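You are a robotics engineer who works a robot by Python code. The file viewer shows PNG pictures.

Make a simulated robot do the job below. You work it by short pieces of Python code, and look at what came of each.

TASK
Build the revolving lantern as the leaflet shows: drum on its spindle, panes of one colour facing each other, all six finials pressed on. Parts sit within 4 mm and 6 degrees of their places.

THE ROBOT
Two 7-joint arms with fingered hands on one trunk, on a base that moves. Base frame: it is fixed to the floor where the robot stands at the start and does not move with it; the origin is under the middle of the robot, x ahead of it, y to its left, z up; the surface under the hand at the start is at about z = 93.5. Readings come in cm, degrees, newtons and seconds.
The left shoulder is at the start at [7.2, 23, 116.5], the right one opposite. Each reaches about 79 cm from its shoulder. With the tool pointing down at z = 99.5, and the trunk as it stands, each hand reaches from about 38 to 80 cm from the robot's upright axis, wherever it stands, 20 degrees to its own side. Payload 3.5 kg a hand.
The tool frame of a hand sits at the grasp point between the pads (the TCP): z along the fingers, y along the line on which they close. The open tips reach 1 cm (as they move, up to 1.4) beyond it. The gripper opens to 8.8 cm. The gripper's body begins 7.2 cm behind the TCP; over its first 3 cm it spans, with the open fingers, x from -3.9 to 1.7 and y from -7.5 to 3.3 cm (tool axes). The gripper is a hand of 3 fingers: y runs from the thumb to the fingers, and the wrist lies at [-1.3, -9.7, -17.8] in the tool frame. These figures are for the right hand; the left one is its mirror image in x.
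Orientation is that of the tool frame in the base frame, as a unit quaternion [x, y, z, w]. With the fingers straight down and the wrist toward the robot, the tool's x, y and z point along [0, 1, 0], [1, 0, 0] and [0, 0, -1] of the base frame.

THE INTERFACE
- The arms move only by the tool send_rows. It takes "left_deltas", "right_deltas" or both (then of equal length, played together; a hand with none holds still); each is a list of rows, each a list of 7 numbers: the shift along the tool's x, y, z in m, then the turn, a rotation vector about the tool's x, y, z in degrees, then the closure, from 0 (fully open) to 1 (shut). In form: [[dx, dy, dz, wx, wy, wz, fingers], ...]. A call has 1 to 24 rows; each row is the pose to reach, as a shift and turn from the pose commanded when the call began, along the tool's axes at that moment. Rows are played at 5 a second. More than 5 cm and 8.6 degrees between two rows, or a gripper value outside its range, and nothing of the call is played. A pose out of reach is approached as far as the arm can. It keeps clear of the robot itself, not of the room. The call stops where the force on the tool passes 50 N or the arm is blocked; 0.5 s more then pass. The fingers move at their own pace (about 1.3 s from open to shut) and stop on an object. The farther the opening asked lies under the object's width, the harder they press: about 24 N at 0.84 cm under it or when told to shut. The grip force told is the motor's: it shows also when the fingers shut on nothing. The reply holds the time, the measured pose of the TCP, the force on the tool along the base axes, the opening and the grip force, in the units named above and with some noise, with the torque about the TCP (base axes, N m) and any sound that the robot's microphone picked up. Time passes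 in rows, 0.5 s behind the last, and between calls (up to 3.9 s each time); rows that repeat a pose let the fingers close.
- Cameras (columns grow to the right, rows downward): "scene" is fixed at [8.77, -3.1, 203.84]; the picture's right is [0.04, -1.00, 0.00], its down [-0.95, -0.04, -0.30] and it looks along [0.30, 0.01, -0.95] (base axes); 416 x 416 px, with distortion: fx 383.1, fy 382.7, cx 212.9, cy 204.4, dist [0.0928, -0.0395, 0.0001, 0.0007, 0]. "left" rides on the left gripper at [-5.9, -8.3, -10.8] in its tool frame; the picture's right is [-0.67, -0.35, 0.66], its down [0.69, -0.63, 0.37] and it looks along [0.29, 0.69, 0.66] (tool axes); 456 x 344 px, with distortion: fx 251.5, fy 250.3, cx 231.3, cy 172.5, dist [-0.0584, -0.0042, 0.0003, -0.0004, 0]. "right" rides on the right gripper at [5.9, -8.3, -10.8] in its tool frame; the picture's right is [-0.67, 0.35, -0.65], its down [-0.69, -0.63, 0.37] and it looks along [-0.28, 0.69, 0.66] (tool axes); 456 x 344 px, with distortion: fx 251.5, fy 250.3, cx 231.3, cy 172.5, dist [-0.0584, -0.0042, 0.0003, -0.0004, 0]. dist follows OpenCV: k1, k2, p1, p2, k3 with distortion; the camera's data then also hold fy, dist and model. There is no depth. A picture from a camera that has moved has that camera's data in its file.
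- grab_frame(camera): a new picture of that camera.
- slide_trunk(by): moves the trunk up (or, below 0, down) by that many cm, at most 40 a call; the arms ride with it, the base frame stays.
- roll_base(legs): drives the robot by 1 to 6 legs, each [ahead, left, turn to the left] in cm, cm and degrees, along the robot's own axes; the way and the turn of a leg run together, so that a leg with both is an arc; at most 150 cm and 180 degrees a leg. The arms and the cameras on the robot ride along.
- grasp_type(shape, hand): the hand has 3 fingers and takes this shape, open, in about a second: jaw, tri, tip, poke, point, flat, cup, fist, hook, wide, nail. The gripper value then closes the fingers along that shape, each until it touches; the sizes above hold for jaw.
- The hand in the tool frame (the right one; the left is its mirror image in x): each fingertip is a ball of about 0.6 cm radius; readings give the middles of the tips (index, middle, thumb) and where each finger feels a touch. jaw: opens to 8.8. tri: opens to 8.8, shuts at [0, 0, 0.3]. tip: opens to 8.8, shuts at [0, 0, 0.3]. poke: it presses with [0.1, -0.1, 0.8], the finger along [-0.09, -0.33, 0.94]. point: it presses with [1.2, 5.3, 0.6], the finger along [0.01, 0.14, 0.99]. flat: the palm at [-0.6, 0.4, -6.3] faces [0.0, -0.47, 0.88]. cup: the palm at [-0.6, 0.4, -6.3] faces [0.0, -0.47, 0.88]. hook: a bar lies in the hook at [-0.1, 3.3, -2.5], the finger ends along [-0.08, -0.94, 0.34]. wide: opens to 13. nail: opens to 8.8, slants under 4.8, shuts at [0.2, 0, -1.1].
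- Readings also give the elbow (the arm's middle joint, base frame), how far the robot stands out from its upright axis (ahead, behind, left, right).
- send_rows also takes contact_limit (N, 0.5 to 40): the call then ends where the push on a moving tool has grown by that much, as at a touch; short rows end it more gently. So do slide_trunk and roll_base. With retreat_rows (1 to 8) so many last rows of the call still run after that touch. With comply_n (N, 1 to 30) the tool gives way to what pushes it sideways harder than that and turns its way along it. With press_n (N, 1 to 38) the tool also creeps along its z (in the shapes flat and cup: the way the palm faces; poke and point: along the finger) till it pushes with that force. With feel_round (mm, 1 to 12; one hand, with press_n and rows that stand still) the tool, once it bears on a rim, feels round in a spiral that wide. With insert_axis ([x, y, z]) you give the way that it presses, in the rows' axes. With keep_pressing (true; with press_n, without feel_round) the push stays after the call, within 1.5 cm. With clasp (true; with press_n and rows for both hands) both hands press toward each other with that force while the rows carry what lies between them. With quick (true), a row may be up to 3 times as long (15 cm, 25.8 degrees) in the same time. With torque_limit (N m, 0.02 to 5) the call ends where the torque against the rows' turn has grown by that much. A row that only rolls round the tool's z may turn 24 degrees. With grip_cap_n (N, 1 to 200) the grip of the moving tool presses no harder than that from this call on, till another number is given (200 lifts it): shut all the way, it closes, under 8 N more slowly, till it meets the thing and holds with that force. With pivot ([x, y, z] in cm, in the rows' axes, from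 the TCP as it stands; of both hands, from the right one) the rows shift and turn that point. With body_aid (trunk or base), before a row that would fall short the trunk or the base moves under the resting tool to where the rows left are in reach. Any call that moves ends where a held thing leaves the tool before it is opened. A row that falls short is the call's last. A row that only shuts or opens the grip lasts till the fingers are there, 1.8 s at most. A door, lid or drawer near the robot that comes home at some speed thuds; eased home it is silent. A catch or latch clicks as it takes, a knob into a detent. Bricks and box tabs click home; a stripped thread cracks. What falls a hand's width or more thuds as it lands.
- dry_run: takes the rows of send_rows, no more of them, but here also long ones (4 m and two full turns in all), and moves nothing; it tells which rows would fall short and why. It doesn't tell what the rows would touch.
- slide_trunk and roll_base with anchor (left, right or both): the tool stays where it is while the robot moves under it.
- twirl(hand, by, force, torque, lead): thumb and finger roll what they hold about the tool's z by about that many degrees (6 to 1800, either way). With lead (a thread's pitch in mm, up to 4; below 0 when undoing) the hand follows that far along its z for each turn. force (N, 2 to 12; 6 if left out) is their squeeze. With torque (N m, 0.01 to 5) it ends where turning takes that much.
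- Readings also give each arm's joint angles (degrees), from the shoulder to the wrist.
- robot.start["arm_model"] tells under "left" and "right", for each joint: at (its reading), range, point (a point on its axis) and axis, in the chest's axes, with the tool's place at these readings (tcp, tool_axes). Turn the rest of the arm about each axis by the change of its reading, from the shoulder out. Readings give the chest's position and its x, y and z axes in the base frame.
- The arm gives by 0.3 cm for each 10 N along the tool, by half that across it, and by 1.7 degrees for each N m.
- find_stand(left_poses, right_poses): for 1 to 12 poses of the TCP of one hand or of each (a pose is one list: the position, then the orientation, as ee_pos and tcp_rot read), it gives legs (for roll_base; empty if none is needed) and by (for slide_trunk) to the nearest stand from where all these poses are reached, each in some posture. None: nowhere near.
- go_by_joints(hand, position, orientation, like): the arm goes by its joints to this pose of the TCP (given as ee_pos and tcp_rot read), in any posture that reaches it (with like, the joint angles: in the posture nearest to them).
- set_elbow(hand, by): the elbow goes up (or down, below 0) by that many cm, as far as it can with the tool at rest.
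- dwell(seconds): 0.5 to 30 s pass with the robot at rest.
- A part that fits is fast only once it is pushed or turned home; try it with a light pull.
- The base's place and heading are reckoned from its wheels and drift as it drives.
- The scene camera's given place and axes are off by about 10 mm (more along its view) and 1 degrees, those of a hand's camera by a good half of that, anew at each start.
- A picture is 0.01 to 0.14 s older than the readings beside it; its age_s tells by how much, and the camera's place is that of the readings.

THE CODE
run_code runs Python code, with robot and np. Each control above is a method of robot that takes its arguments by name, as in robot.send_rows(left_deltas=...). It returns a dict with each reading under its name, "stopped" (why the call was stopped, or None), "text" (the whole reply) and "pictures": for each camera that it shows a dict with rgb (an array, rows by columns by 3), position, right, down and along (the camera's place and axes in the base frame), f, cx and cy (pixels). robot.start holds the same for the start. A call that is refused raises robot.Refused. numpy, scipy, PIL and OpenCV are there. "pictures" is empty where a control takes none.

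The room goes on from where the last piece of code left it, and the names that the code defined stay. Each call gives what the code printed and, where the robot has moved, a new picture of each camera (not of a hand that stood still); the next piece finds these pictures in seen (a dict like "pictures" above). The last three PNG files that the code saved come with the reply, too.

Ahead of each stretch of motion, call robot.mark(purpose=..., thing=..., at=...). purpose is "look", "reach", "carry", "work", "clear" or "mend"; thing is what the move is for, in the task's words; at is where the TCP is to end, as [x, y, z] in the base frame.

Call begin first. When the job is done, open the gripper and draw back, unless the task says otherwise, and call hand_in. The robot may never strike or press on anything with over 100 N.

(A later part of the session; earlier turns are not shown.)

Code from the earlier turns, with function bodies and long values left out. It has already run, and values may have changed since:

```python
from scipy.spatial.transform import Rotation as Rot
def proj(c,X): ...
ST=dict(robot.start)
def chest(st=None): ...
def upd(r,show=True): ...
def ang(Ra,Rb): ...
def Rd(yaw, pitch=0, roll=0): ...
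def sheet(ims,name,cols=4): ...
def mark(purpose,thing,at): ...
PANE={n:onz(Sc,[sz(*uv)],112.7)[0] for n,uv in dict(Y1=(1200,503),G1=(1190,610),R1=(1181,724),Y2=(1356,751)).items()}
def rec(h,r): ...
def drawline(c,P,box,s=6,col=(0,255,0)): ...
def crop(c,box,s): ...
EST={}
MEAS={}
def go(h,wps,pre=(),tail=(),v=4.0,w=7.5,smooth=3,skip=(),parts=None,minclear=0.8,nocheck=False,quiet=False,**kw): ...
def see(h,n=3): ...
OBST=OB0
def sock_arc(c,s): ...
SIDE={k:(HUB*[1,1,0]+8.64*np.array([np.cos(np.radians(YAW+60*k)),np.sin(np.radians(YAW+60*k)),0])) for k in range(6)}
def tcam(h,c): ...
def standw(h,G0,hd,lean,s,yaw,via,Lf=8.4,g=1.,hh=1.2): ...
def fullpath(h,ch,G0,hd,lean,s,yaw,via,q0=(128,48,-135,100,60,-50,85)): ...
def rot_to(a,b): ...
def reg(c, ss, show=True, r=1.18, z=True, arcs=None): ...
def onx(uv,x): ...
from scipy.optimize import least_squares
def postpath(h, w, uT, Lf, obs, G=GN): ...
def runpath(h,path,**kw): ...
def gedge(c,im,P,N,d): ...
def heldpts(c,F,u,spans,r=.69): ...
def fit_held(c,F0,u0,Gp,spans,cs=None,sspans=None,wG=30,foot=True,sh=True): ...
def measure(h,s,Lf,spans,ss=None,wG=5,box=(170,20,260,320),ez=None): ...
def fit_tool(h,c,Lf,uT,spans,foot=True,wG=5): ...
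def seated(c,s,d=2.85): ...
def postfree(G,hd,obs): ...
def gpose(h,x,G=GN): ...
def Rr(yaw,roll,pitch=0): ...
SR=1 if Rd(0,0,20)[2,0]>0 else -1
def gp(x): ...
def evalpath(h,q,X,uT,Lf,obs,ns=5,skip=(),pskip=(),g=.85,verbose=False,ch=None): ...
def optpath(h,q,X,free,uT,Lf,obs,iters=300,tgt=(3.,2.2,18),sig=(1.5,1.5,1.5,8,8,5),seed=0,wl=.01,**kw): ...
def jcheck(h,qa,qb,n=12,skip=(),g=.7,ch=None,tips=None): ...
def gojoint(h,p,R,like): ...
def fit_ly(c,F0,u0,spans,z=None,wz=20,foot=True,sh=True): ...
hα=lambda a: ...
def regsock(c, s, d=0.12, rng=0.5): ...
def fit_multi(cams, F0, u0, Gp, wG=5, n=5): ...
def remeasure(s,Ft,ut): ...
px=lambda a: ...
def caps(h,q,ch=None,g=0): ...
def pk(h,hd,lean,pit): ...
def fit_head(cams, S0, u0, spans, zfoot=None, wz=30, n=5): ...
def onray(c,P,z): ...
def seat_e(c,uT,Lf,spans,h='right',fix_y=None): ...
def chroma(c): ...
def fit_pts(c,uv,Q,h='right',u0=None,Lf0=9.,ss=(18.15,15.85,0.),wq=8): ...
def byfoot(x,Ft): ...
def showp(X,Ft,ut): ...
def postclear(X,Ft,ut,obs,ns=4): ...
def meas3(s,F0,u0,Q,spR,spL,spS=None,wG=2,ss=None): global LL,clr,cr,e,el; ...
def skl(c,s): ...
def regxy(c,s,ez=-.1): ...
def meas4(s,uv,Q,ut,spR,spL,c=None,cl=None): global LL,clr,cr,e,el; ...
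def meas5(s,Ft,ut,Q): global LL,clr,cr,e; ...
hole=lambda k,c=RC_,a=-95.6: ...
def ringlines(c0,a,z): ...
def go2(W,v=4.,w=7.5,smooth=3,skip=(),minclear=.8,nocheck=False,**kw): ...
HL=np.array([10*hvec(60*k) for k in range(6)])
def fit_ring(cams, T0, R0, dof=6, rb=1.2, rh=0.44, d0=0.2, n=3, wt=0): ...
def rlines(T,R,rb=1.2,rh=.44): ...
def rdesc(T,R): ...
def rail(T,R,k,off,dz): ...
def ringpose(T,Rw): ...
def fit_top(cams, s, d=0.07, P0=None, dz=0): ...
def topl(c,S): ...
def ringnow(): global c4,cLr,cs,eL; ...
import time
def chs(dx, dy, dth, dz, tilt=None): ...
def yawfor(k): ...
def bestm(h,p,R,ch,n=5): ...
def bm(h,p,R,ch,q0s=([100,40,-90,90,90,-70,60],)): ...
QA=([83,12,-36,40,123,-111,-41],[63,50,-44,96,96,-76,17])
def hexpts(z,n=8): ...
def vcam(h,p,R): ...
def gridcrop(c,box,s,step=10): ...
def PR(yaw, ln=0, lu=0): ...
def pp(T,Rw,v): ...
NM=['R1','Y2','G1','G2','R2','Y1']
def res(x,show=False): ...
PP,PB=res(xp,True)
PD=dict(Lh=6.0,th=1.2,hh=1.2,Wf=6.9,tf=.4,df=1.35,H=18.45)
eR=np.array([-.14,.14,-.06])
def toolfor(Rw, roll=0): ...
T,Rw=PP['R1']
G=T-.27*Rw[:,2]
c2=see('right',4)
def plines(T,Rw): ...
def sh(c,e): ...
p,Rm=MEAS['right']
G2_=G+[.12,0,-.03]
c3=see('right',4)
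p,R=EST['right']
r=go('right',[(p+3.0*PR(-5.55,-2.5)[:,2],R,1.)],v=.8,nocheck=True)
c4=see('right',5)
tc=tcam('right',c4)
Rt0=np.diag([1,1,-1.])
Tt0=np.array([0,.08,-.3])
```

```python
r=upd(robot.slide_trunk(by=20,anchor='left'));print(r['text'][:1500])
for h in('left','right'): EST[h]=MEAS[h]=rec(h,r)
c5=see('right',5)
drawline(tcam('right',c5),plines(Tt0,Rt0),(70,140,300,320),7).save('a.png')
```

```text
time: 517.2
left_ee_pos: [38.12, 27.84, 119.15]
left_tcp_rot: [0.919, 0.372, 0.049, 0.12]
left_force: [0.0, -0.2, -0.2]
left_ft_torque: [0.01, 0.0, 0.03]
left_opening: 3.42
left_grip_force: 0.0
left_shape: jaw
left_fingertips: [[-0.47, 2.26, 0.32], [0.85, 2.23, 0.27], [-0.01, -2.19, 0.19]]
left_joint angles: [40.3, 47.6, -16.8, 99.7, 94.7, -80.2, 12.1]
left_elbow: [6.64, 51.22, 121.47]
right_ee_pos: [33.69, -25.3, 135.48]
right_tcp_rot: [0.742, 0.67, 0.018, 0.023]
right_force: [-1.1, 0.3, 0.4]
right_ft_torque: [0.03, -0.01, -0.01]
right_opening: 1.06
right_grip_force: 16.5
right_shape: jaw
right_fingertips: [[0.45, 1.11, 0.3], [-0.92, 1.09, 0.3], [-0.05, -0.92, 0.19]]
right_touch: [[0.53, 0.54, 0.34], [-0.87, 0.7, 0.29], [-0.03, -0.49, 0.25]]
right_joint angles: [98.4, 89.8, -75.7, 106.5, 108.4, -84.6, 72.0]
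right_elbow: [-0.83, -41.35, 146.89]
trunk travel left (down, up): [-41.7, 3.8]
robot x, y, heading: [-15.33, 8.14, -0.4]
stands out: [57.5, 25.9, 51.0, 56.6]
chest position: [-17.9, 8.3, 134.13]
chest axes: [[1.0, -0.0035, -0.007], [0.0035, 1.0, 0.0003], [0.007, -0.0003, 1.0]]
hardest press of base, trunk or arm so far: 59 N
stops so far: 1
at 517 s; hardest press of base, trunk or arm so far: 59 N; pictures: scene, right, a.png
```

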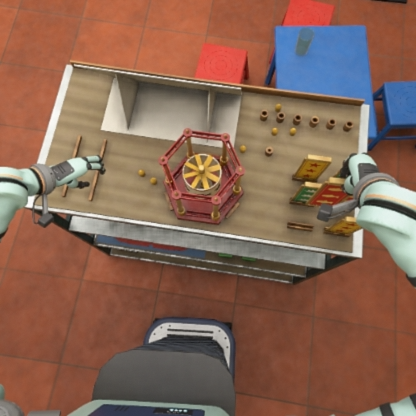

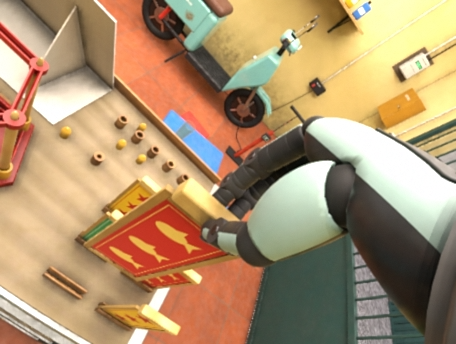

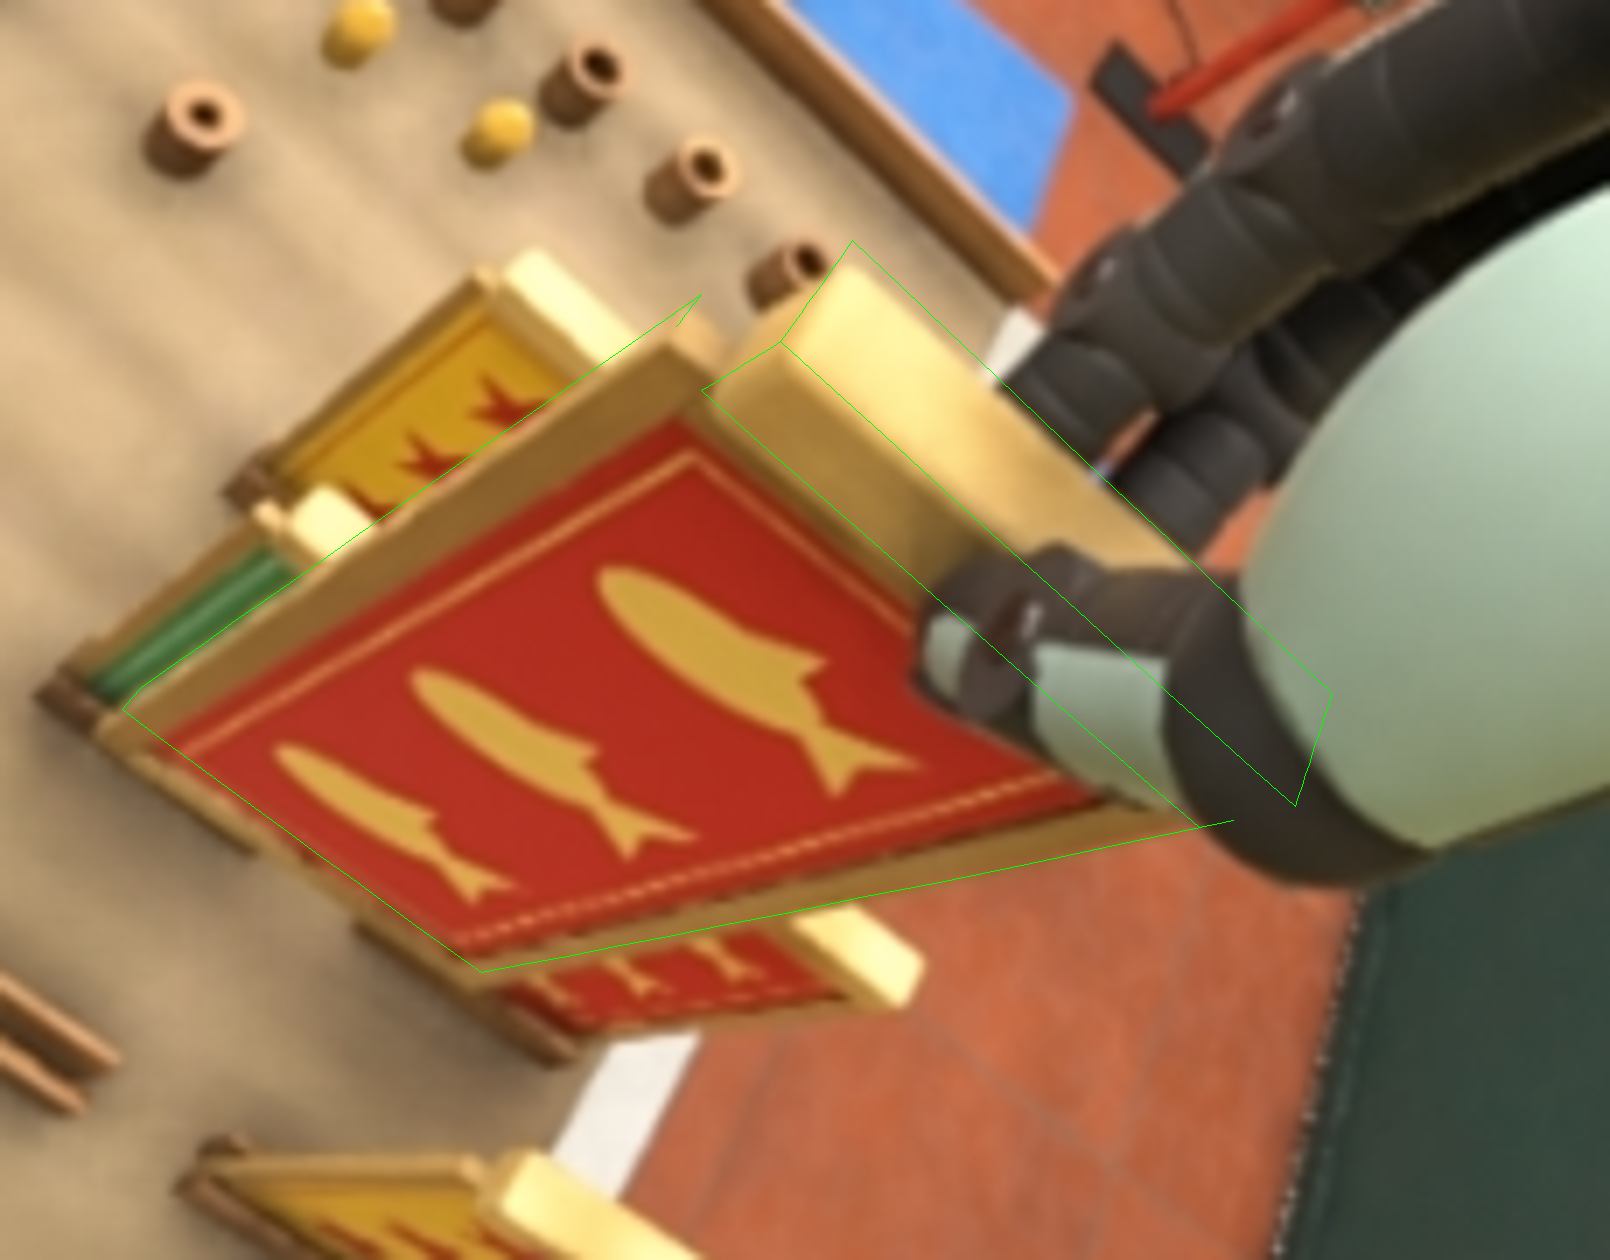

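```python
from scipy.ndimage import map_coordinates, gaussian_filter
PD.update(Wi=2.85,zt=1.95,zb=17.85)
def pedges(D=None,side=1):
    D=D or PD;L,t,W,f,hh,df,H,Wi,zt,zb=D['Lh']/2,D['th']/2,D['Wf']/2,D['tf']/2,D['hh'],D['df'],D['H'],D['Wi'],D['zt'],D['zb']
    # name:(a,b,weight) as seen from the right hand's camera
    return {'pl':((Wi,-f,-zt-.4),(Wi,-f,-zb+.8),1),'pr':((-Wi,0,-6),(-Wi,0,-zb+.8),1),'pb':((Wi-.5,0,-zb),(-Wi+.3,0,-zb),1),'pt':((Wi-.3,-f,-zt),(1.2,-f,-zt),.6),
     'ol':((W,f,-df-.3),(W,f,-H+.5),.5),'or':((-W,-f,-5),(-W,-f,-H+.5),.6),'ob':((W-.2,-f,-H),(-W+.2,-f,-H),.6),
     'ht':((L-.3,t-.04,-.04),(-.5,t-.04,-.04),.6),'he':((L-.04,t-.25,-.04),(L-.04,-t+.25,-.04),.4),'hn':((L-.3,-t+.04,-.04),(.8,-t+.04,-.04),.4)}
def edgeobs(c,segs,rng=3,n=14):
    im=gaussian_filter(c['rgb'].astype(float),(.5,.5,0));o=[]
    for nm,(a,b,w) in segs.items():
        ts=np.linspace(0,1,n);X=a+np.outer(ts,b-a);U=proj(c,X);d=proj(c,X+(b-a)*.01)-U;d/=np.linalg.norm(d,axis=1)[:,None];N=np.c_[-d[:,1],d[:,0]]
        ss=np.arange(-rng,rng+.01,.125)
        for t,u,nn,dd in zip(ts,U,N,d):
            if not(3<u[0]<im.shape[1]-4 and 3<u[1]<im.shape[0]-4):continue
            def S(off): 
                return np.mean([np.stack([map_coordinates(im[...,k],((u+np.outer(ss+off,nn)+j*dd).T)[::-1],order=1) for k in range(3)],1) for j in(-1,0,1)],0)
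            g=S(.6)-S(-.6);l=g.mean(1,keepdims=True);m=np.linalg.norm(g-.6*l,axis=1);m2=m*np.exp(-(ss/rng)**2*.7);i=np.argmax(m2)
            j0=max(0,i-4);i=j0+np.argmax(m[j0:i+5])
            if 0<i<len(ss)-1 and m[i]>5:o.append((nm,t,u+ss[i]*nn,nn,w*min(1,m[i]/20)))
    return o
def fit_pane(c,T0,R0,use=None,dims=(),rngs=(4,2.5,1.5),prior=(.3,.15,.3,5,5,2),show=True,E=pedges):
    x=np.zeros(6+len(dims))
    def st(x):
        D=dict(PD);D.update({k:PD[k]+v for k,v in zip(dims,x[6:])});Rw=R0@Rot.from_rotvec(np.radians(x[3:6])).as_matrix();T=T0+R0@x[:3]
        return T,Rw,{k:(pp(T,Rw,a),pp(T,Rw,b),w) for k,(a,b,w) in E(D).items() if use is None or k in use},D
    for rg in rngs:
        ob=edgeobs(c,st(x)[2],rg);Uo=np.array([o[2] for o in ob]);No=np.array([o[3] for o in ob]);Wo=np.array([o[4] for o in ob])
        def f(x):
            S=st(x)[2];X=[S[o[0]][0]+o[1]*(S[o[0]][1]-S[o[0]][0]) for o in ob]
            return np.r_[Wo*np.sum((proj(c,X)-Uo)*No,1),.4*x[:6]/prior,x[6:]*1.]
        s=least_squares(f,x,loss='soft_l1',f_scale=.3);x=s.x
    T,Rw,S,D=st(x)
    if show: print('  fit',x.round(2),{k:(sum(o[0]==k for o in ob),round(float(np.median([r/o[4] for r,o in zip(s.fun,ob) if o[0]==k] or [9])),1)) for k in S})
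    return T,Rw,D
Ri=Rt0@Rot.from_euler('x',-2,degrees=True).as_matrix()
tc=tcam('right',c5)
Tt,Rt,D=fit_pane(tc,np.array([0,.05,-.25]),Ri,dims=('Wi','zt','zb'));print(Tt,Rot.from_matrix(Rt0.T@Rt).as_rotvec(degrees=True),D,'bottom',pp(Tt,Rt,(0,0,-PD['H'])))
PD.update(D)
for cc in (c4,c3): 
    T_,R_,_=fit_pane(tcam('right',cc),Tt,Rt,use=None if cc is c4 else ['pl','pr','pt','ol','or','ht','he','hn']);print(T_,Rot.from_matrix(Rt0.T@R_).as_rotvec(degrees=True),'bottom',pp(T_,R_,(0,0,-PD['H'])))
def elines(T,Rw): return [np.linspace(pp(T,Rw,a),pp(T,Rw,b),10) for a,b,w in pedges().values()]
drawline(tc,elines(Tt,Rt),(70,160,250,300),9).save('a.png')
ch=chest();q=np.array(ST['right_joint angles'])
for k in range(6):
    print(k,[bm('right',SIDE[k]+[0,0,z],Rr(yawfor(k),-18*(k%3==2)),ch,QA if k%3==2 else (q,)) for z in(114,133)])
```

```text
fit [ 0.06 -0.17  0.31  0.98  0.04 -2.34  0.06  0.12 -0.01] {'pl': (14, 0.0), 'pr': (14, 0.4), 'pb': (14, 0.0), 'pt': (14, 0.0), 'ol': (14, -0.7), 'or': (14, -0.5), 'ob': (14, 0.1), 'ht': (14, 0.0), 'he': (13, 0.3), 'hn': (14, -0.0)}
[ 0.06 -0.11 -0.56] [-1.02 -0.   -2.34] {'Lh': 6.0, 'th': 1.2, 'hh': 1.2, 'Wf': 6.9, 'tf': 0.4, 'df': 1.35, 'H': 18.45, 'Wi': np.float64(2.9147145747984426), 'zt': np.float64(2.071856645426534), 'zb': np.float64(17.83900376178854)} bottom [ 0.05 -0.44 17.88]
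  fit [ 0.    0.    0.06 -0.41  0.75  1.64] {'pl': (14, -0.1), 'pr': (14, 0.2), 'pb': (14, -0.0), 'pt': (14, 0.0), 'ol': (14, 0.0), 'or': (14, -0.6), 'ob': (12, 0.3), 'ht': (14, 0.0), 'he': (14, 0.6), 'hn': (14, -0.3)}
[ 0.06 -0.11 -0.62] [-1.41  0.77 -0.7 ] bottom [-0.19 -0.56 17.82]
  fit [0.01 0.03 0.02 0.35 0.21 2.09] {'pl': (13, -0.0), 'pr': (14, 0.2), 'pt': (14, 0.1), 'ol': (14, 0.3), 'or': (14, -0.6), 'ht': (14, -0.0), 'he': (12, 0.2), 'hn': (14, -0.2)}
[ 0.07 -0.08 -0.58] [-0.66  0.22 -0.25] bottom [-0.01 -0.3  17.86]
0 [(19, array([ 87.,   9., -65.,  21.,  75., -68.,  59.])), (-1, None)]
1 [(-1, None), (-1, None)]
2 [(38, array([ 73.,  15., -40.,  46., 116., -92., -59.])), (33, array([  93.,   13.,  -23.,   35.,  121., -116.,  -42.]))]
3 [(47, array([  77.,   35.,  -70.,   97.,   78., -102.,  114.])), (53, array([ 106.,   43.,  -75.,   91.,  107., -103.,  109.]))]
4 [(62, array([ 63.,  45., -49.,  82., 102., -74.,   8.])), (44, array([ 82.,  47., -43.,  75., 120., -97.,  20.]))]
5 [(-1, None), (-1, None)]
at 517 s; hardest press of base, trunk or arm so far: 59 N; pictures: a.png
```

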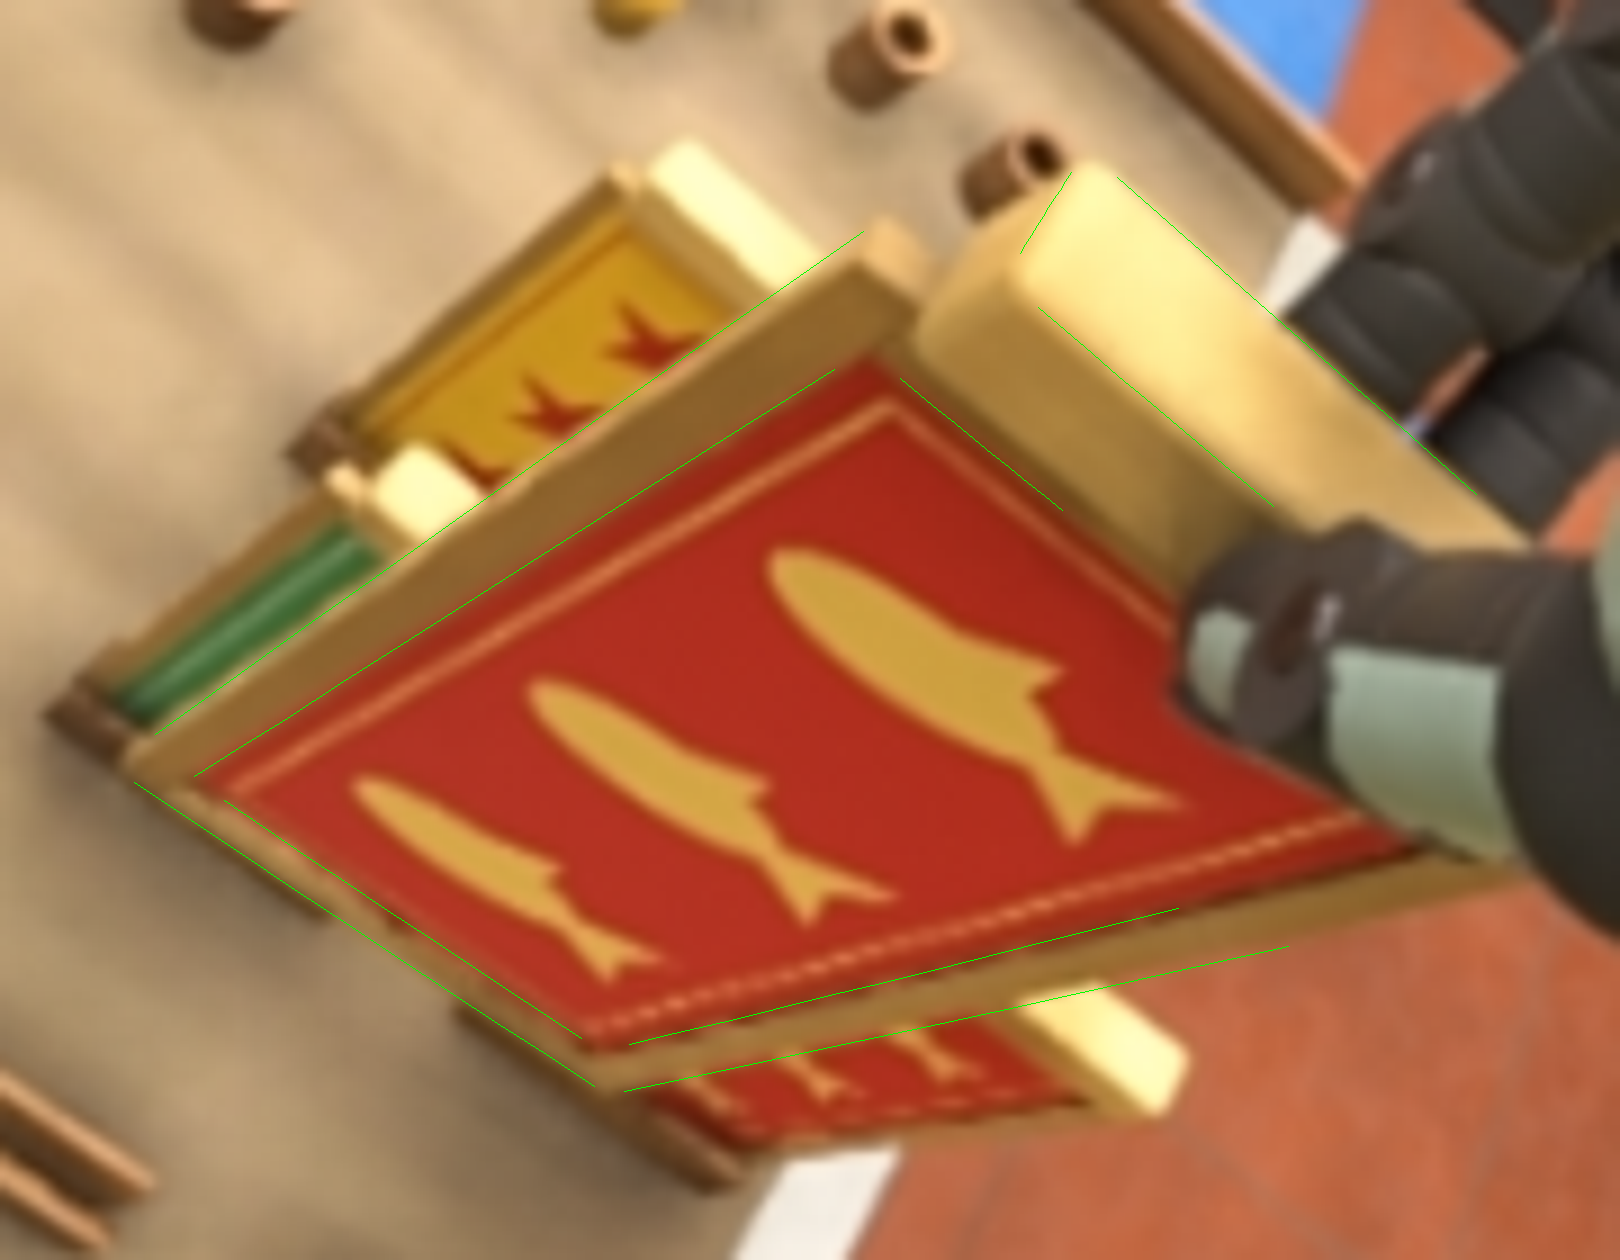

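```python
for n in NM: PANE[n]=PP[n][0]
t0=time.time()
for st in [(8,-3,0),(11,-3,0),(14,-3,0),(11,2,0),(11,-8,0),(14,2,0)]:
    ch=chs(*st,0)
    a=[[bm('right',SIDE[k]+[0,0,z],Rr(yawfor(k),-18*(k%3==2),1),ch,QA if k%3==2 else (q,))[0] for z in(114,133)] for k in range(6)]
    b=[[bm('right',PANE[n]+[0,0,z],Rr(-5.55,-18*(n[0]=='G'),3),ch,(q,))[0] for z in(-.3,21)] for n in('R2','Y1','Y2','G1','G2')]
    print(st,a,b,bm('left',np.array([38,28,119.]),Rd(-46,15),ch,(ST['left_joint angles'],))[0])
print(time.time()-t0)
# calibrate the pane's dims with the jaw's centre known
Tt,Rt,D=fit_pane(tcam('right',c3),np.array([0.05,.07,-.33]),Rt0,use=['pl','pr','pt','ol','or','ht','he','hn'],dims=('Wi','zt','Wf','th','Lh'),prior=(.3,.02,.05,5,5,2));print(Tt,Rot.from_matrix(Rt0.T@Rt).as_rotvec(degrees=True),D)
```

```text
(8, -3, 0) [[47, 50], [44, 44], [47, 37], [32, 38], [39, 45], [43, 28]] [[36, 43], [49, 55], [20, 27], [28, 34], [51, 57]] 27
(11, -3, 0) [[51, 56], [49, 49], [50, 36], [26, 32], [31, 37], [41, 24]] [[30, 36], [41, 47], [14, 22], [21, 27], [43, 49]] 21
(14, -3, 0) [[54, 59], [52, 53], [50, 36], [20, 26], [24, 30], [41, 22]] [[23, 30], [33, 39], [9, 16], [15, 20], [36, 41]] 14
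(11, 2, 0) [[58, 61], [55, 53], [50, 32], [20, 25], [30, 37], [38, 19]] [[37, 41], [44, 51], [21, 26], [23, 29], [49, 54]] 18
(11, -8, 0) [[43, 47], [41, 42], [43, 39], [26, 40], [34, 40], [44, 30]] [[24, 31], [38, 44], [8, 16], [21, 26], [39, 45]] 25
(14, 2, 0) [[51, 57], [56, 53], [45, 32], [14, 20], [23, 30], [37, 17]] [[31, 34], [37, 43], [17, 21], [17, 23], [41, 47]] 11
5.528571605682373
  fit [-0.08  0.    0.02 -0.81  0.02  0.36  0.01  0.04 -0.02  0.06  0.31] {'pl': (14, 0.0), 'pr': (14, 0.0), 'pt': (14, 0.0), 'ol': (14, 0.2), 'or': (14, -0.2), 'ht': (14, 0.0), 'he': (14, -0.2), 'hn': (14, -0.1)}
[-0.03  0.07 -0.35] [-0.81  0.02  0.36] {'Lh': np.float64(6.312928938945979), 'th': np.float64(1.257801890516909), 'hh': 1.2, 'Wf': np.float64(6.883496008867548), 'tf': 0.4, 'df': 1.35, 'H': 18.45, 'Wi': np.float64(2.926066859366603), 'zt': np.float64(2.108589335855388), 'zb': np.float64(17.83900376178854)}
at 517 s; hardest press of base, trunk or arm so far: 59 N; pictures: none, as the robot has not moved
```

```python
PD.update(Lh=6.2,th=1.24,Wi=2.92,zt=2.1,Wf=6.88)
PRI=(.3,.03,.2,5,5,2)
r=upd(robot.roll_base(legs=[[7,-1.5,0]],anchor='left'));print(r['stopped'],r['robot x, y, heading'],r['right_ee_pos'],r['left_ee_pos'],r['right_opening'])
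BASE=tuple(r['robot x, y, heading'][:2])
for h in('left','right'): EST[h]=MEAS[h]=rec(h,r)
c6=see('right',4);Tt,Rt,_=fit_pane(tcam('right',c6),np.array([0,.07,-.33]),Rt,prior=PRI);print(Tt,Rot.from_matrix(Rt0.T@Rt).as_rotvec(degrees=True),'bottom',pp(Tt,Rt,(0,0,-PD['H'])))
def panepose(B,Rw):
    # tool pose that puts the pane's bottom centre at B with axes Rw
    R=Rw@Rt.T;return np.array(B,float)+Rw[:,2]*PD['H']-R@Tt,R
p,R=panepose(SIDE[0]+[0,0,115.2],PR(-5.55));p+=eR
r=go('right',[(np.array([*(.35*EST['right'][0]+.65*p)[:2],135.2]),R,1.),(p,R,1.,1.8)],v=2.6)
c7=see('right',5);cl=see('left',5)
Tt,Rt,_=fit_pane(tcam('right',c7),np.array([0,.07,-.33]),Rt,prior=PRI);print(Tt,Rot.from_matrix(Rt0.T@Rt).as_rotvec(degrees=True),'bottom',pp(Tt,Rt,(0,0,-PD['H'])))
sheet([crop(c7,(20,170,220,344),5),crop(cl,(200,0,380,174),5)],'a.png',2)
```

```text
None [-8.23, 6.68, 0.1] [40.72, -26.92, 135.54] [38.16, 27.91, 119.18] 1.07
  fit [ 0.   -0.05  0.03 -0.14  0.75 -0.97] {'pl': (14, -0.2), 'pr': (14, 0.4), 'pb': (14, 0.1), 'pt': (14, 0.0), 'ol': (14, 0.0), 'or': (14, -0.3), 'ob': (14, 0.1), 'ht': (12, -0.0), 'he': (12, -0.1), 'hn': (14, 0.1)}
[ 0.    0.02 -0.36] [-0.96  0.77 -0.61] bottom [-0.25 -0.29 18.09]
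plan 17 rows, clear (np.float64(14.3), 'fing2', 'stand') margin 41 dq 4
 t 524.0 stop: - | at [ 53.31   2.31 133.32] err [-0.19  0.08  0.09] F [-0.7, 0.0, 0.0] open 1.07 gf 15.9 touch [[0.55, 0.59, 0.33], [-0.94, 0.63, 0.21], [0.06, -0.62, 0.23]]
  fit [ 0.06 -0.1   0.11 -0.28  0.5   0.81] {'pl': (14, -0.0), 'pr': (14, 0.5), 'pb': (14, 0.1), 'pt': (14, 0.2), 'ol': (14, -0.5), 'or': (14, -0.4), 'ob': (14, 0.1), 'ht': (14, -0.0), 'he': (12, -0.4), 'hn': (14, -0.2)}
[ 0.06 -0.03 -0.44] [-1.23  1.27  0.19] bottom [-0.35 -0.43 18.  ]
at 524 s; hardest press of base, trunk or arm so far: 59 N; pictures: scene, right, a.png
```

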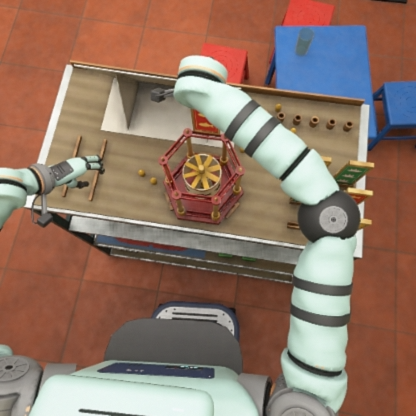

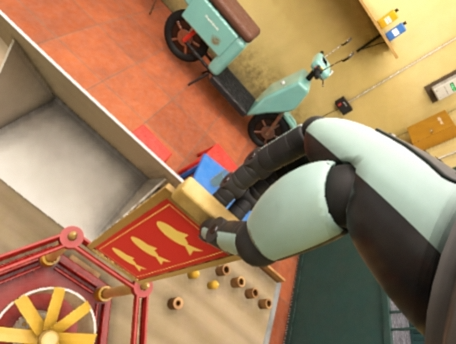

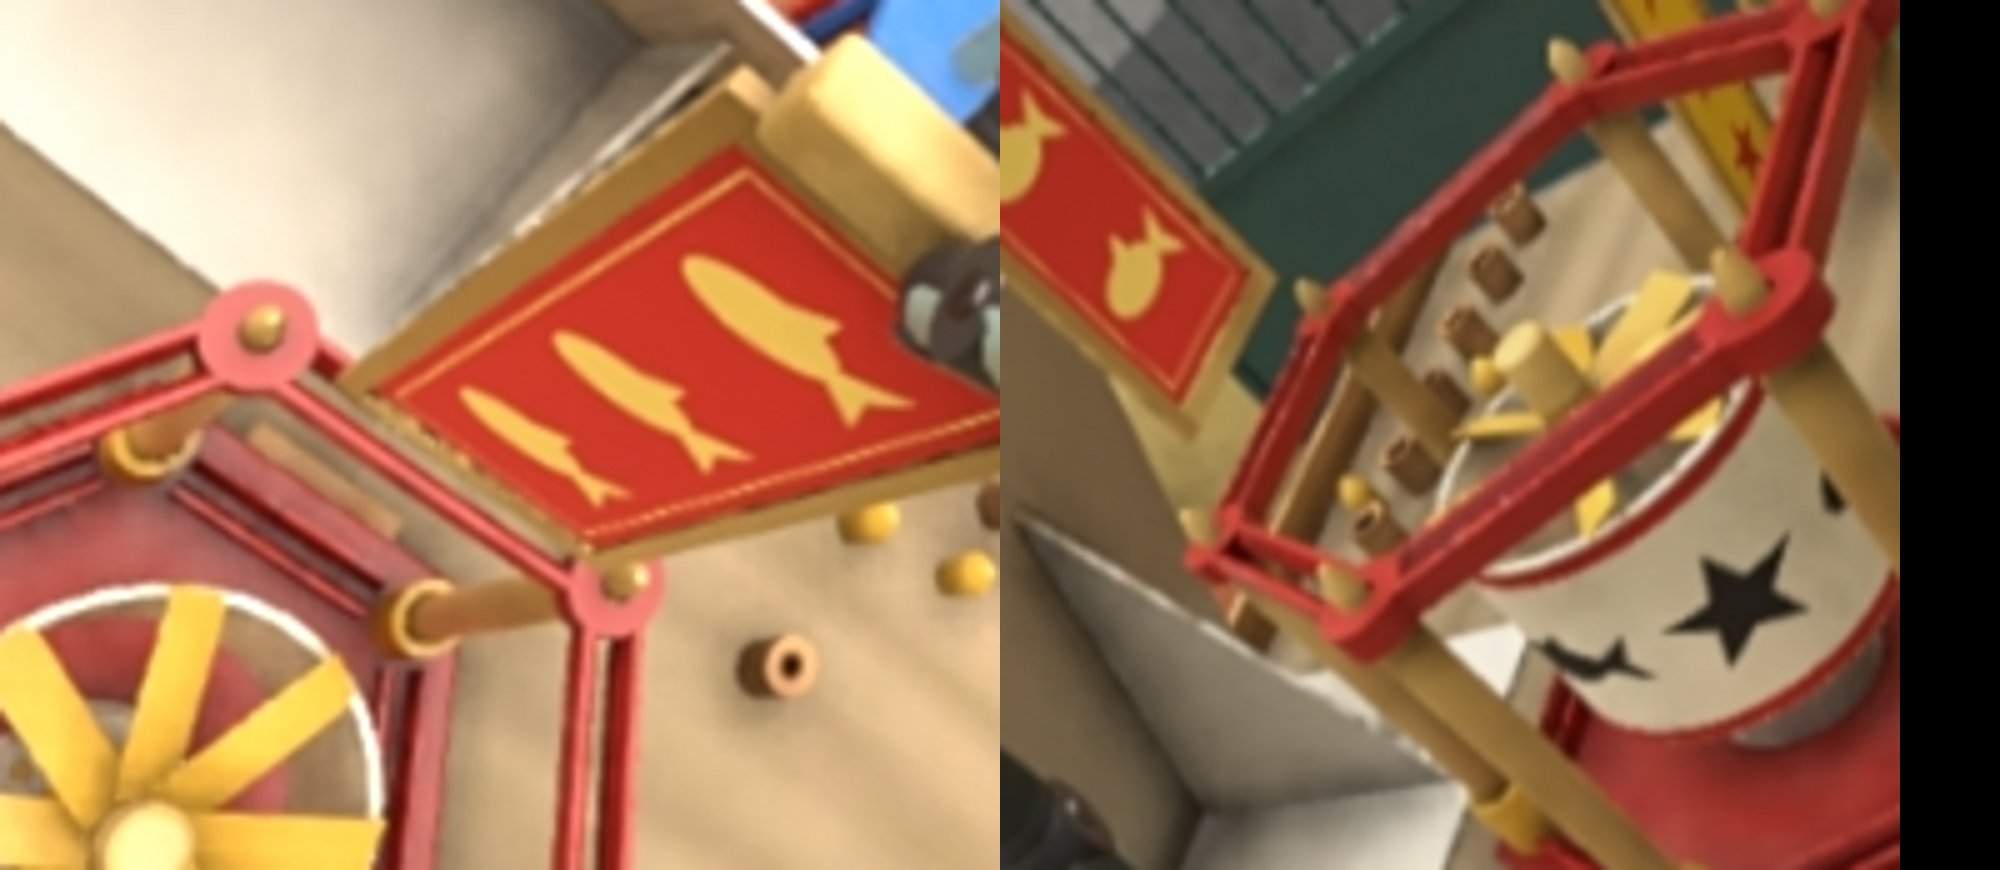

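```python
RT=np.array([45.0,2.88,113.0]);RR0=Rot.from_euler('z',-35.5,degrees=True).as_matrix()
def slot(k,T=None,R=None):
    T=RT if T is None else T;R=RR0 if R is None else R
    return T+R@(HL[k]+HL[(k+1)%6])/2
def yawof(v): return np.degrees(np.arctan2(v[1],v[0]))
def relslot(c,k,ks,T_,R_,yaw):
    T,R,s=fit_ring([(c,ks,1)],RT+eR,RR0,dof=4,d0=.25,n=2);p,Rm=MEAS['right']
    S=slot(k,T,R);dy=yawof(R[:,0])+35.5;Rs=PR(yaw+dy)
    Tw,Rw=p+Rm@T_,Rm@R_;B=pp(Tw,Rw,(0,0,-PD['H']))
    print('  e',(S-slot(k)).round(2),'dyaw %.2f score %.1f'%(dy,s),'| bottom (u,n,z)',(Rs.T@(B-S)).round(2),'top',(Rs.T@(Tw-S)).round(2),'yaw err %.2f'%((yawof(Rw[:,1])-yaw-dy+180)%360-180))
    return S,Rs,T,R,Tw,Rw
S,Rs,T,R,Tw,Rw=relslot(c7,0,[0,1],Tt,Rt,-5.55)
Tl,Rl,s=fit_ring([(cl,[2,3,4],1)],RT+eR,RR0,dof=4,d0=.25,n=2);print(rdesc(Tl,Rl),s)
d=slot(0,Tl,Rl)-S
sheet([drawline(c7,rlines(T,R)+elines(Tw,Rw),(40,210,170,310),8),drawline(cl,rlines(Tl,Rl)+plines(Tw+d,Rw),(190,0,300,130),8)],'a.png',2)
print(reg(c7,[0,1],arcs=[sock_arc(c7,k) for k in(0,1)])[1])
```

```text
e [ 0.18  0.28 -0.21] dyaw 0.44 score 18.4 | bottom (u,n,z) [-0.19 -0.51  2.51] top [-0.02 -0.53 20.96] yaw err -0.98
(array([ 44.24,   3.09, 113.81]), 'yaw -34.48', 'tilt', array([0., 0.])) 17.755897918906136
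  reg [ 0.2   0.36 -0.09] 25.3
[ 0.2   0.36 -0.09]
at 524 s; hardest press of base, trunk or arm so far: 59 N; pictures: none, as the robot has not moved
```

```python
Tl,Rl,s=fit_ring([(cl,[2,3,4],1)],RT+[.2,.3,-.1],RR0,dof=4,d0=.15,n=1);print(rdesc(Tl,Rl),s)
el=reg(cl,[2,3],arcs=[sock_arc(cl,k) for k in(2,3)])[1]
drawline(c7,rlines(T,R)+elines(Tw,Rw),(40,210,170,310),10).save('a.png');drawline(cl,rlines(RT+el,RR0)+plines(Tw-(S-slot(0))+el,Rw),(190,0,390,140),8).save('b.png')
```

```text
(array([ 45.04,   3.02, 112.91]), 'yaw -34.78', 'tilt', array([0., 0.])) 16.484371664073024
  reg [-0.16  0.27  0.  ] 24.1
at 524 s; hardest press of base, trunk or arm so far: 59 N; pictures: a.png, b.png
```

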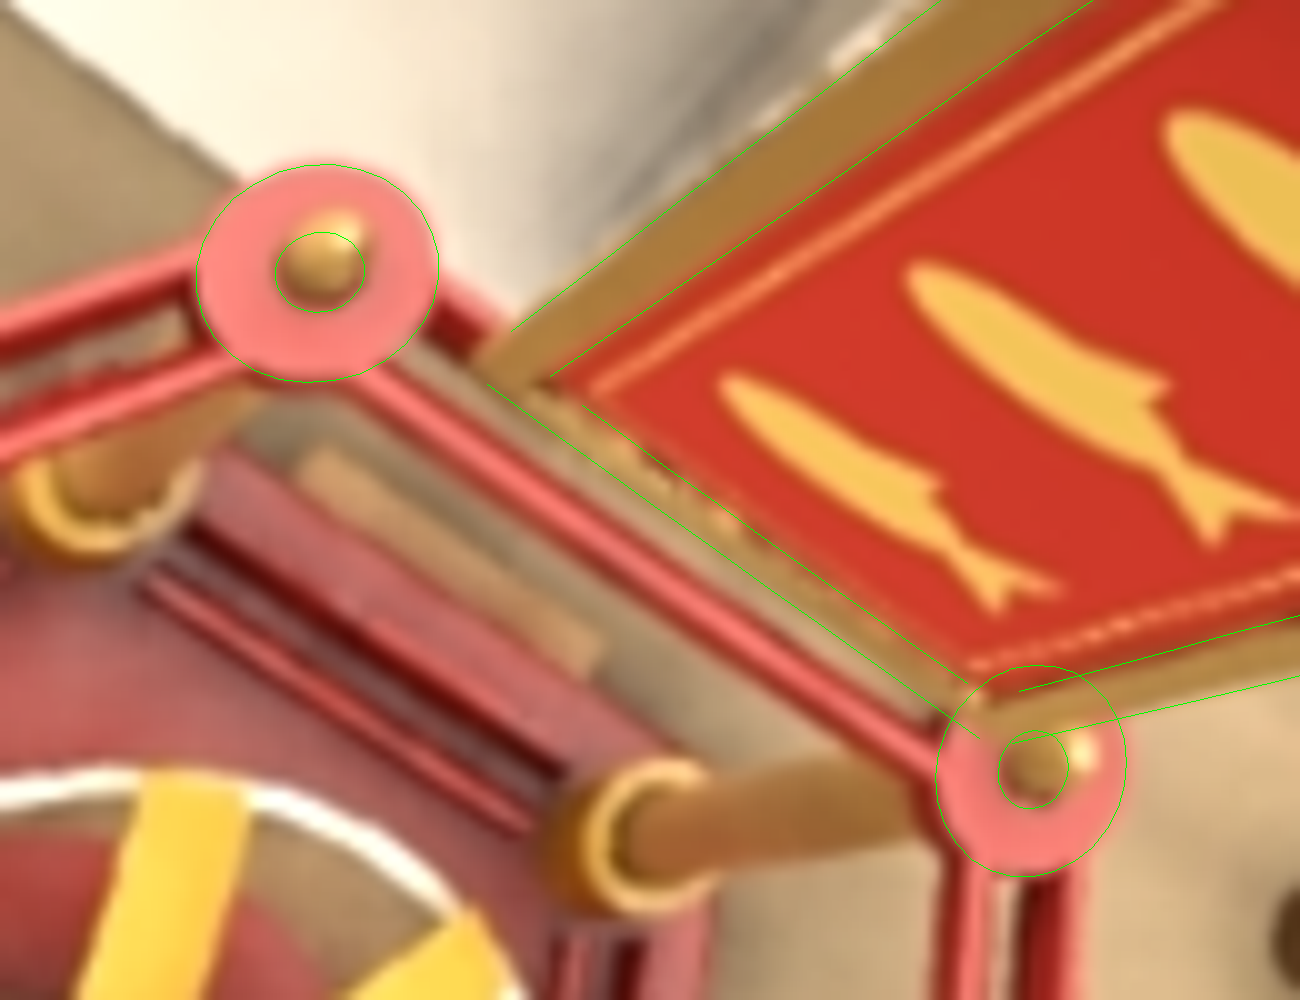

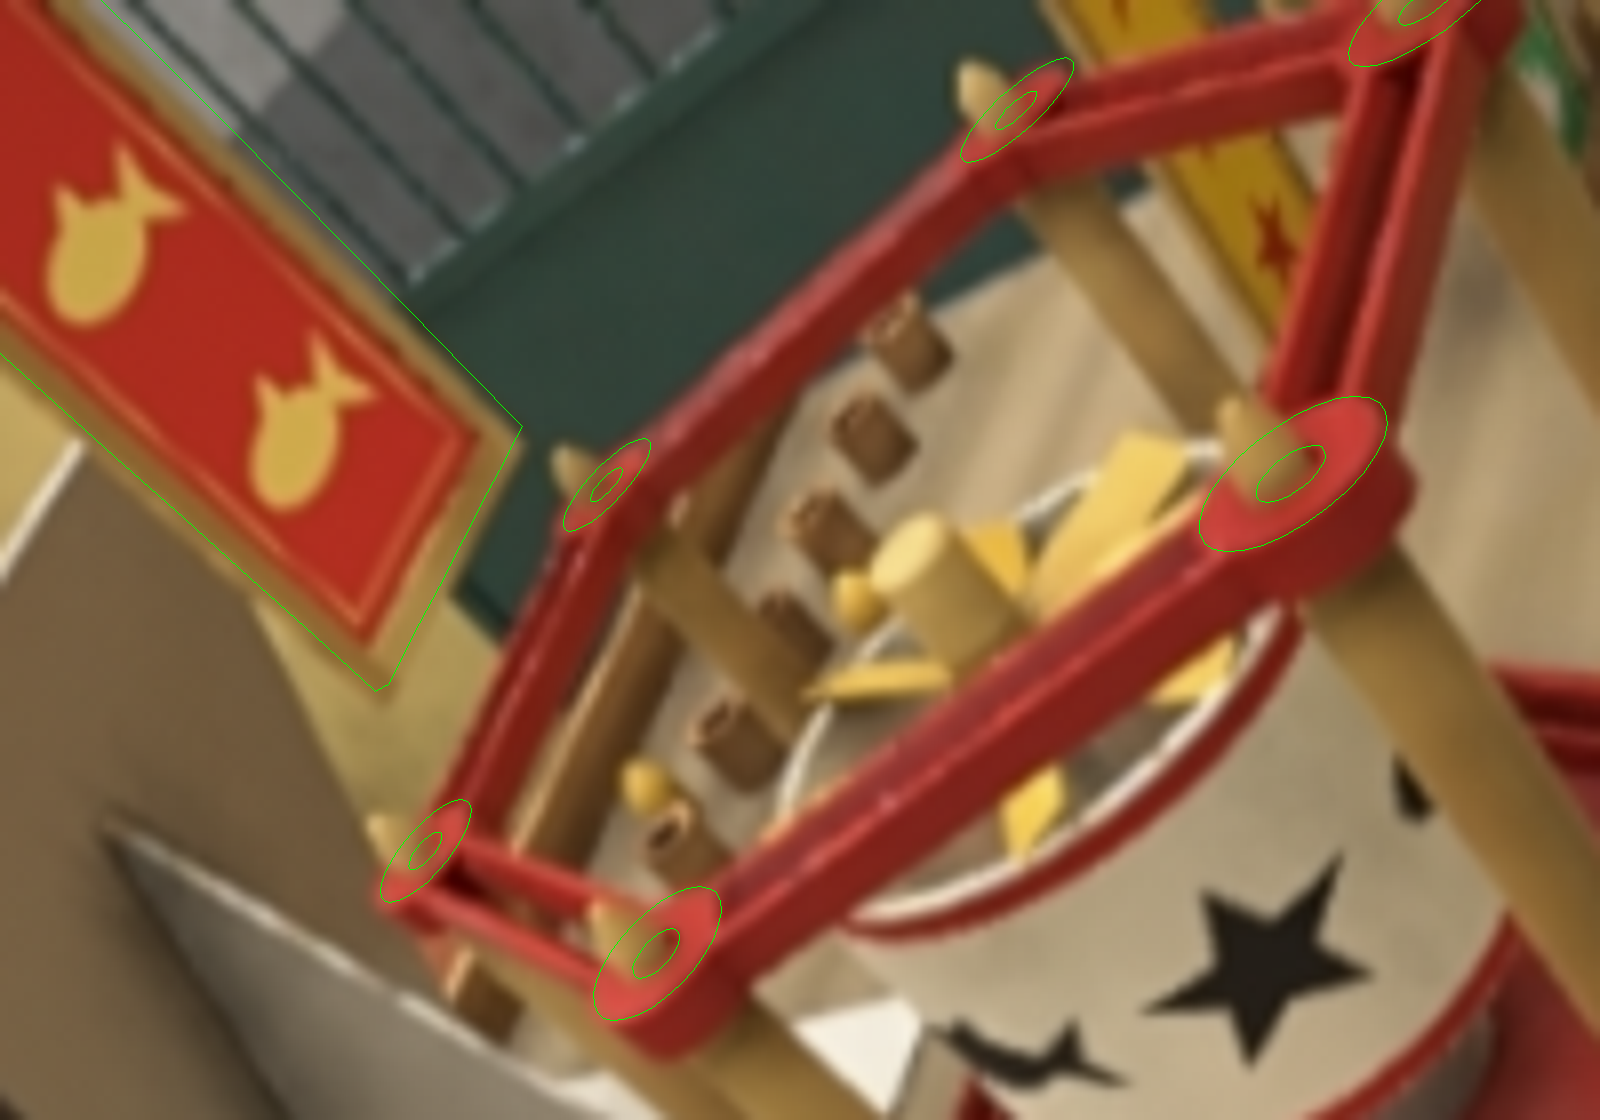

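```python
def look_pane(k,ks,yaw,n=4,use=None,T0=None):
    global Tt,Rt,c7,S,Rs,Tr,Rr_,Tw,Rw
    c7=see('right',n);Tt,Rt,_=fit_pane(tcam('right',c7),TT0,Rt,prior=PRI,use=use,show=False)
    print('  in hand',Tt.round(2),Rot.from_matrix(RT0.T@Rt).as_rotvec(degrees=True).round(2))
    S,Rs,Tr,Rr_,Tw,Rw=relslot(c7,k,ks,Tt,Rt,yaw)
def pane_to(zs,v=.6,dn=0,**kw):
    EST['right']=MEAS['right'];W=[(*panepose(S+[0,0,z]+dn*Rs[:,1],Rs),1.,vv) for z,vv in zs]
    return go('right',W,**kw)
TT0=np.array([0,.07,-.33]);RT0=Rt0
r=pane_to([(.6,.6)],contact_limit=2.5)
look_pane(0,[0,1],-5.55)
cl=see('left',4);el=reg(cl,[2,3],arcs=[sock_arc(cl,k) for k in(2,3)],show=False)[1]
drawline(c7,rlines(Tr,Rr_)+elines(Tw,Rw),(40,210,170,310),10).save('a.png');crop(cl,(190,0,390,140),8).save('b.png')
```

```text
plan 6 rows, clear (np.float64(12.7), 'fing2', 'stand') margin 55 dq 1
 t 525.7 stop: - | at [ 53.79   2.27 131.5 ] err [-0.05 -0.01  0.09] F [0.0, 0.0, 0.2] open 1.07 gf 15.5 touch [[0.49, 0.6, 0.38], [-0.88, 0.64, 0.24], [0.15, -0.62, 0.25]]
  in hand [ 0.03  0.01 -0.38] [-1.39  1.2   0.36]
  e [-0.11  0.28 -0.45] dyaw -1.51 score 16.9 | bottom (u,n,z) [-0.02  0.21  0.88] top [-0.01  0.28 19.33] yaw err 1.10
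at 526 s; hardest press of base, trunk or arm so far: 59 N; pictures: scene, right, a.png, b.png
```

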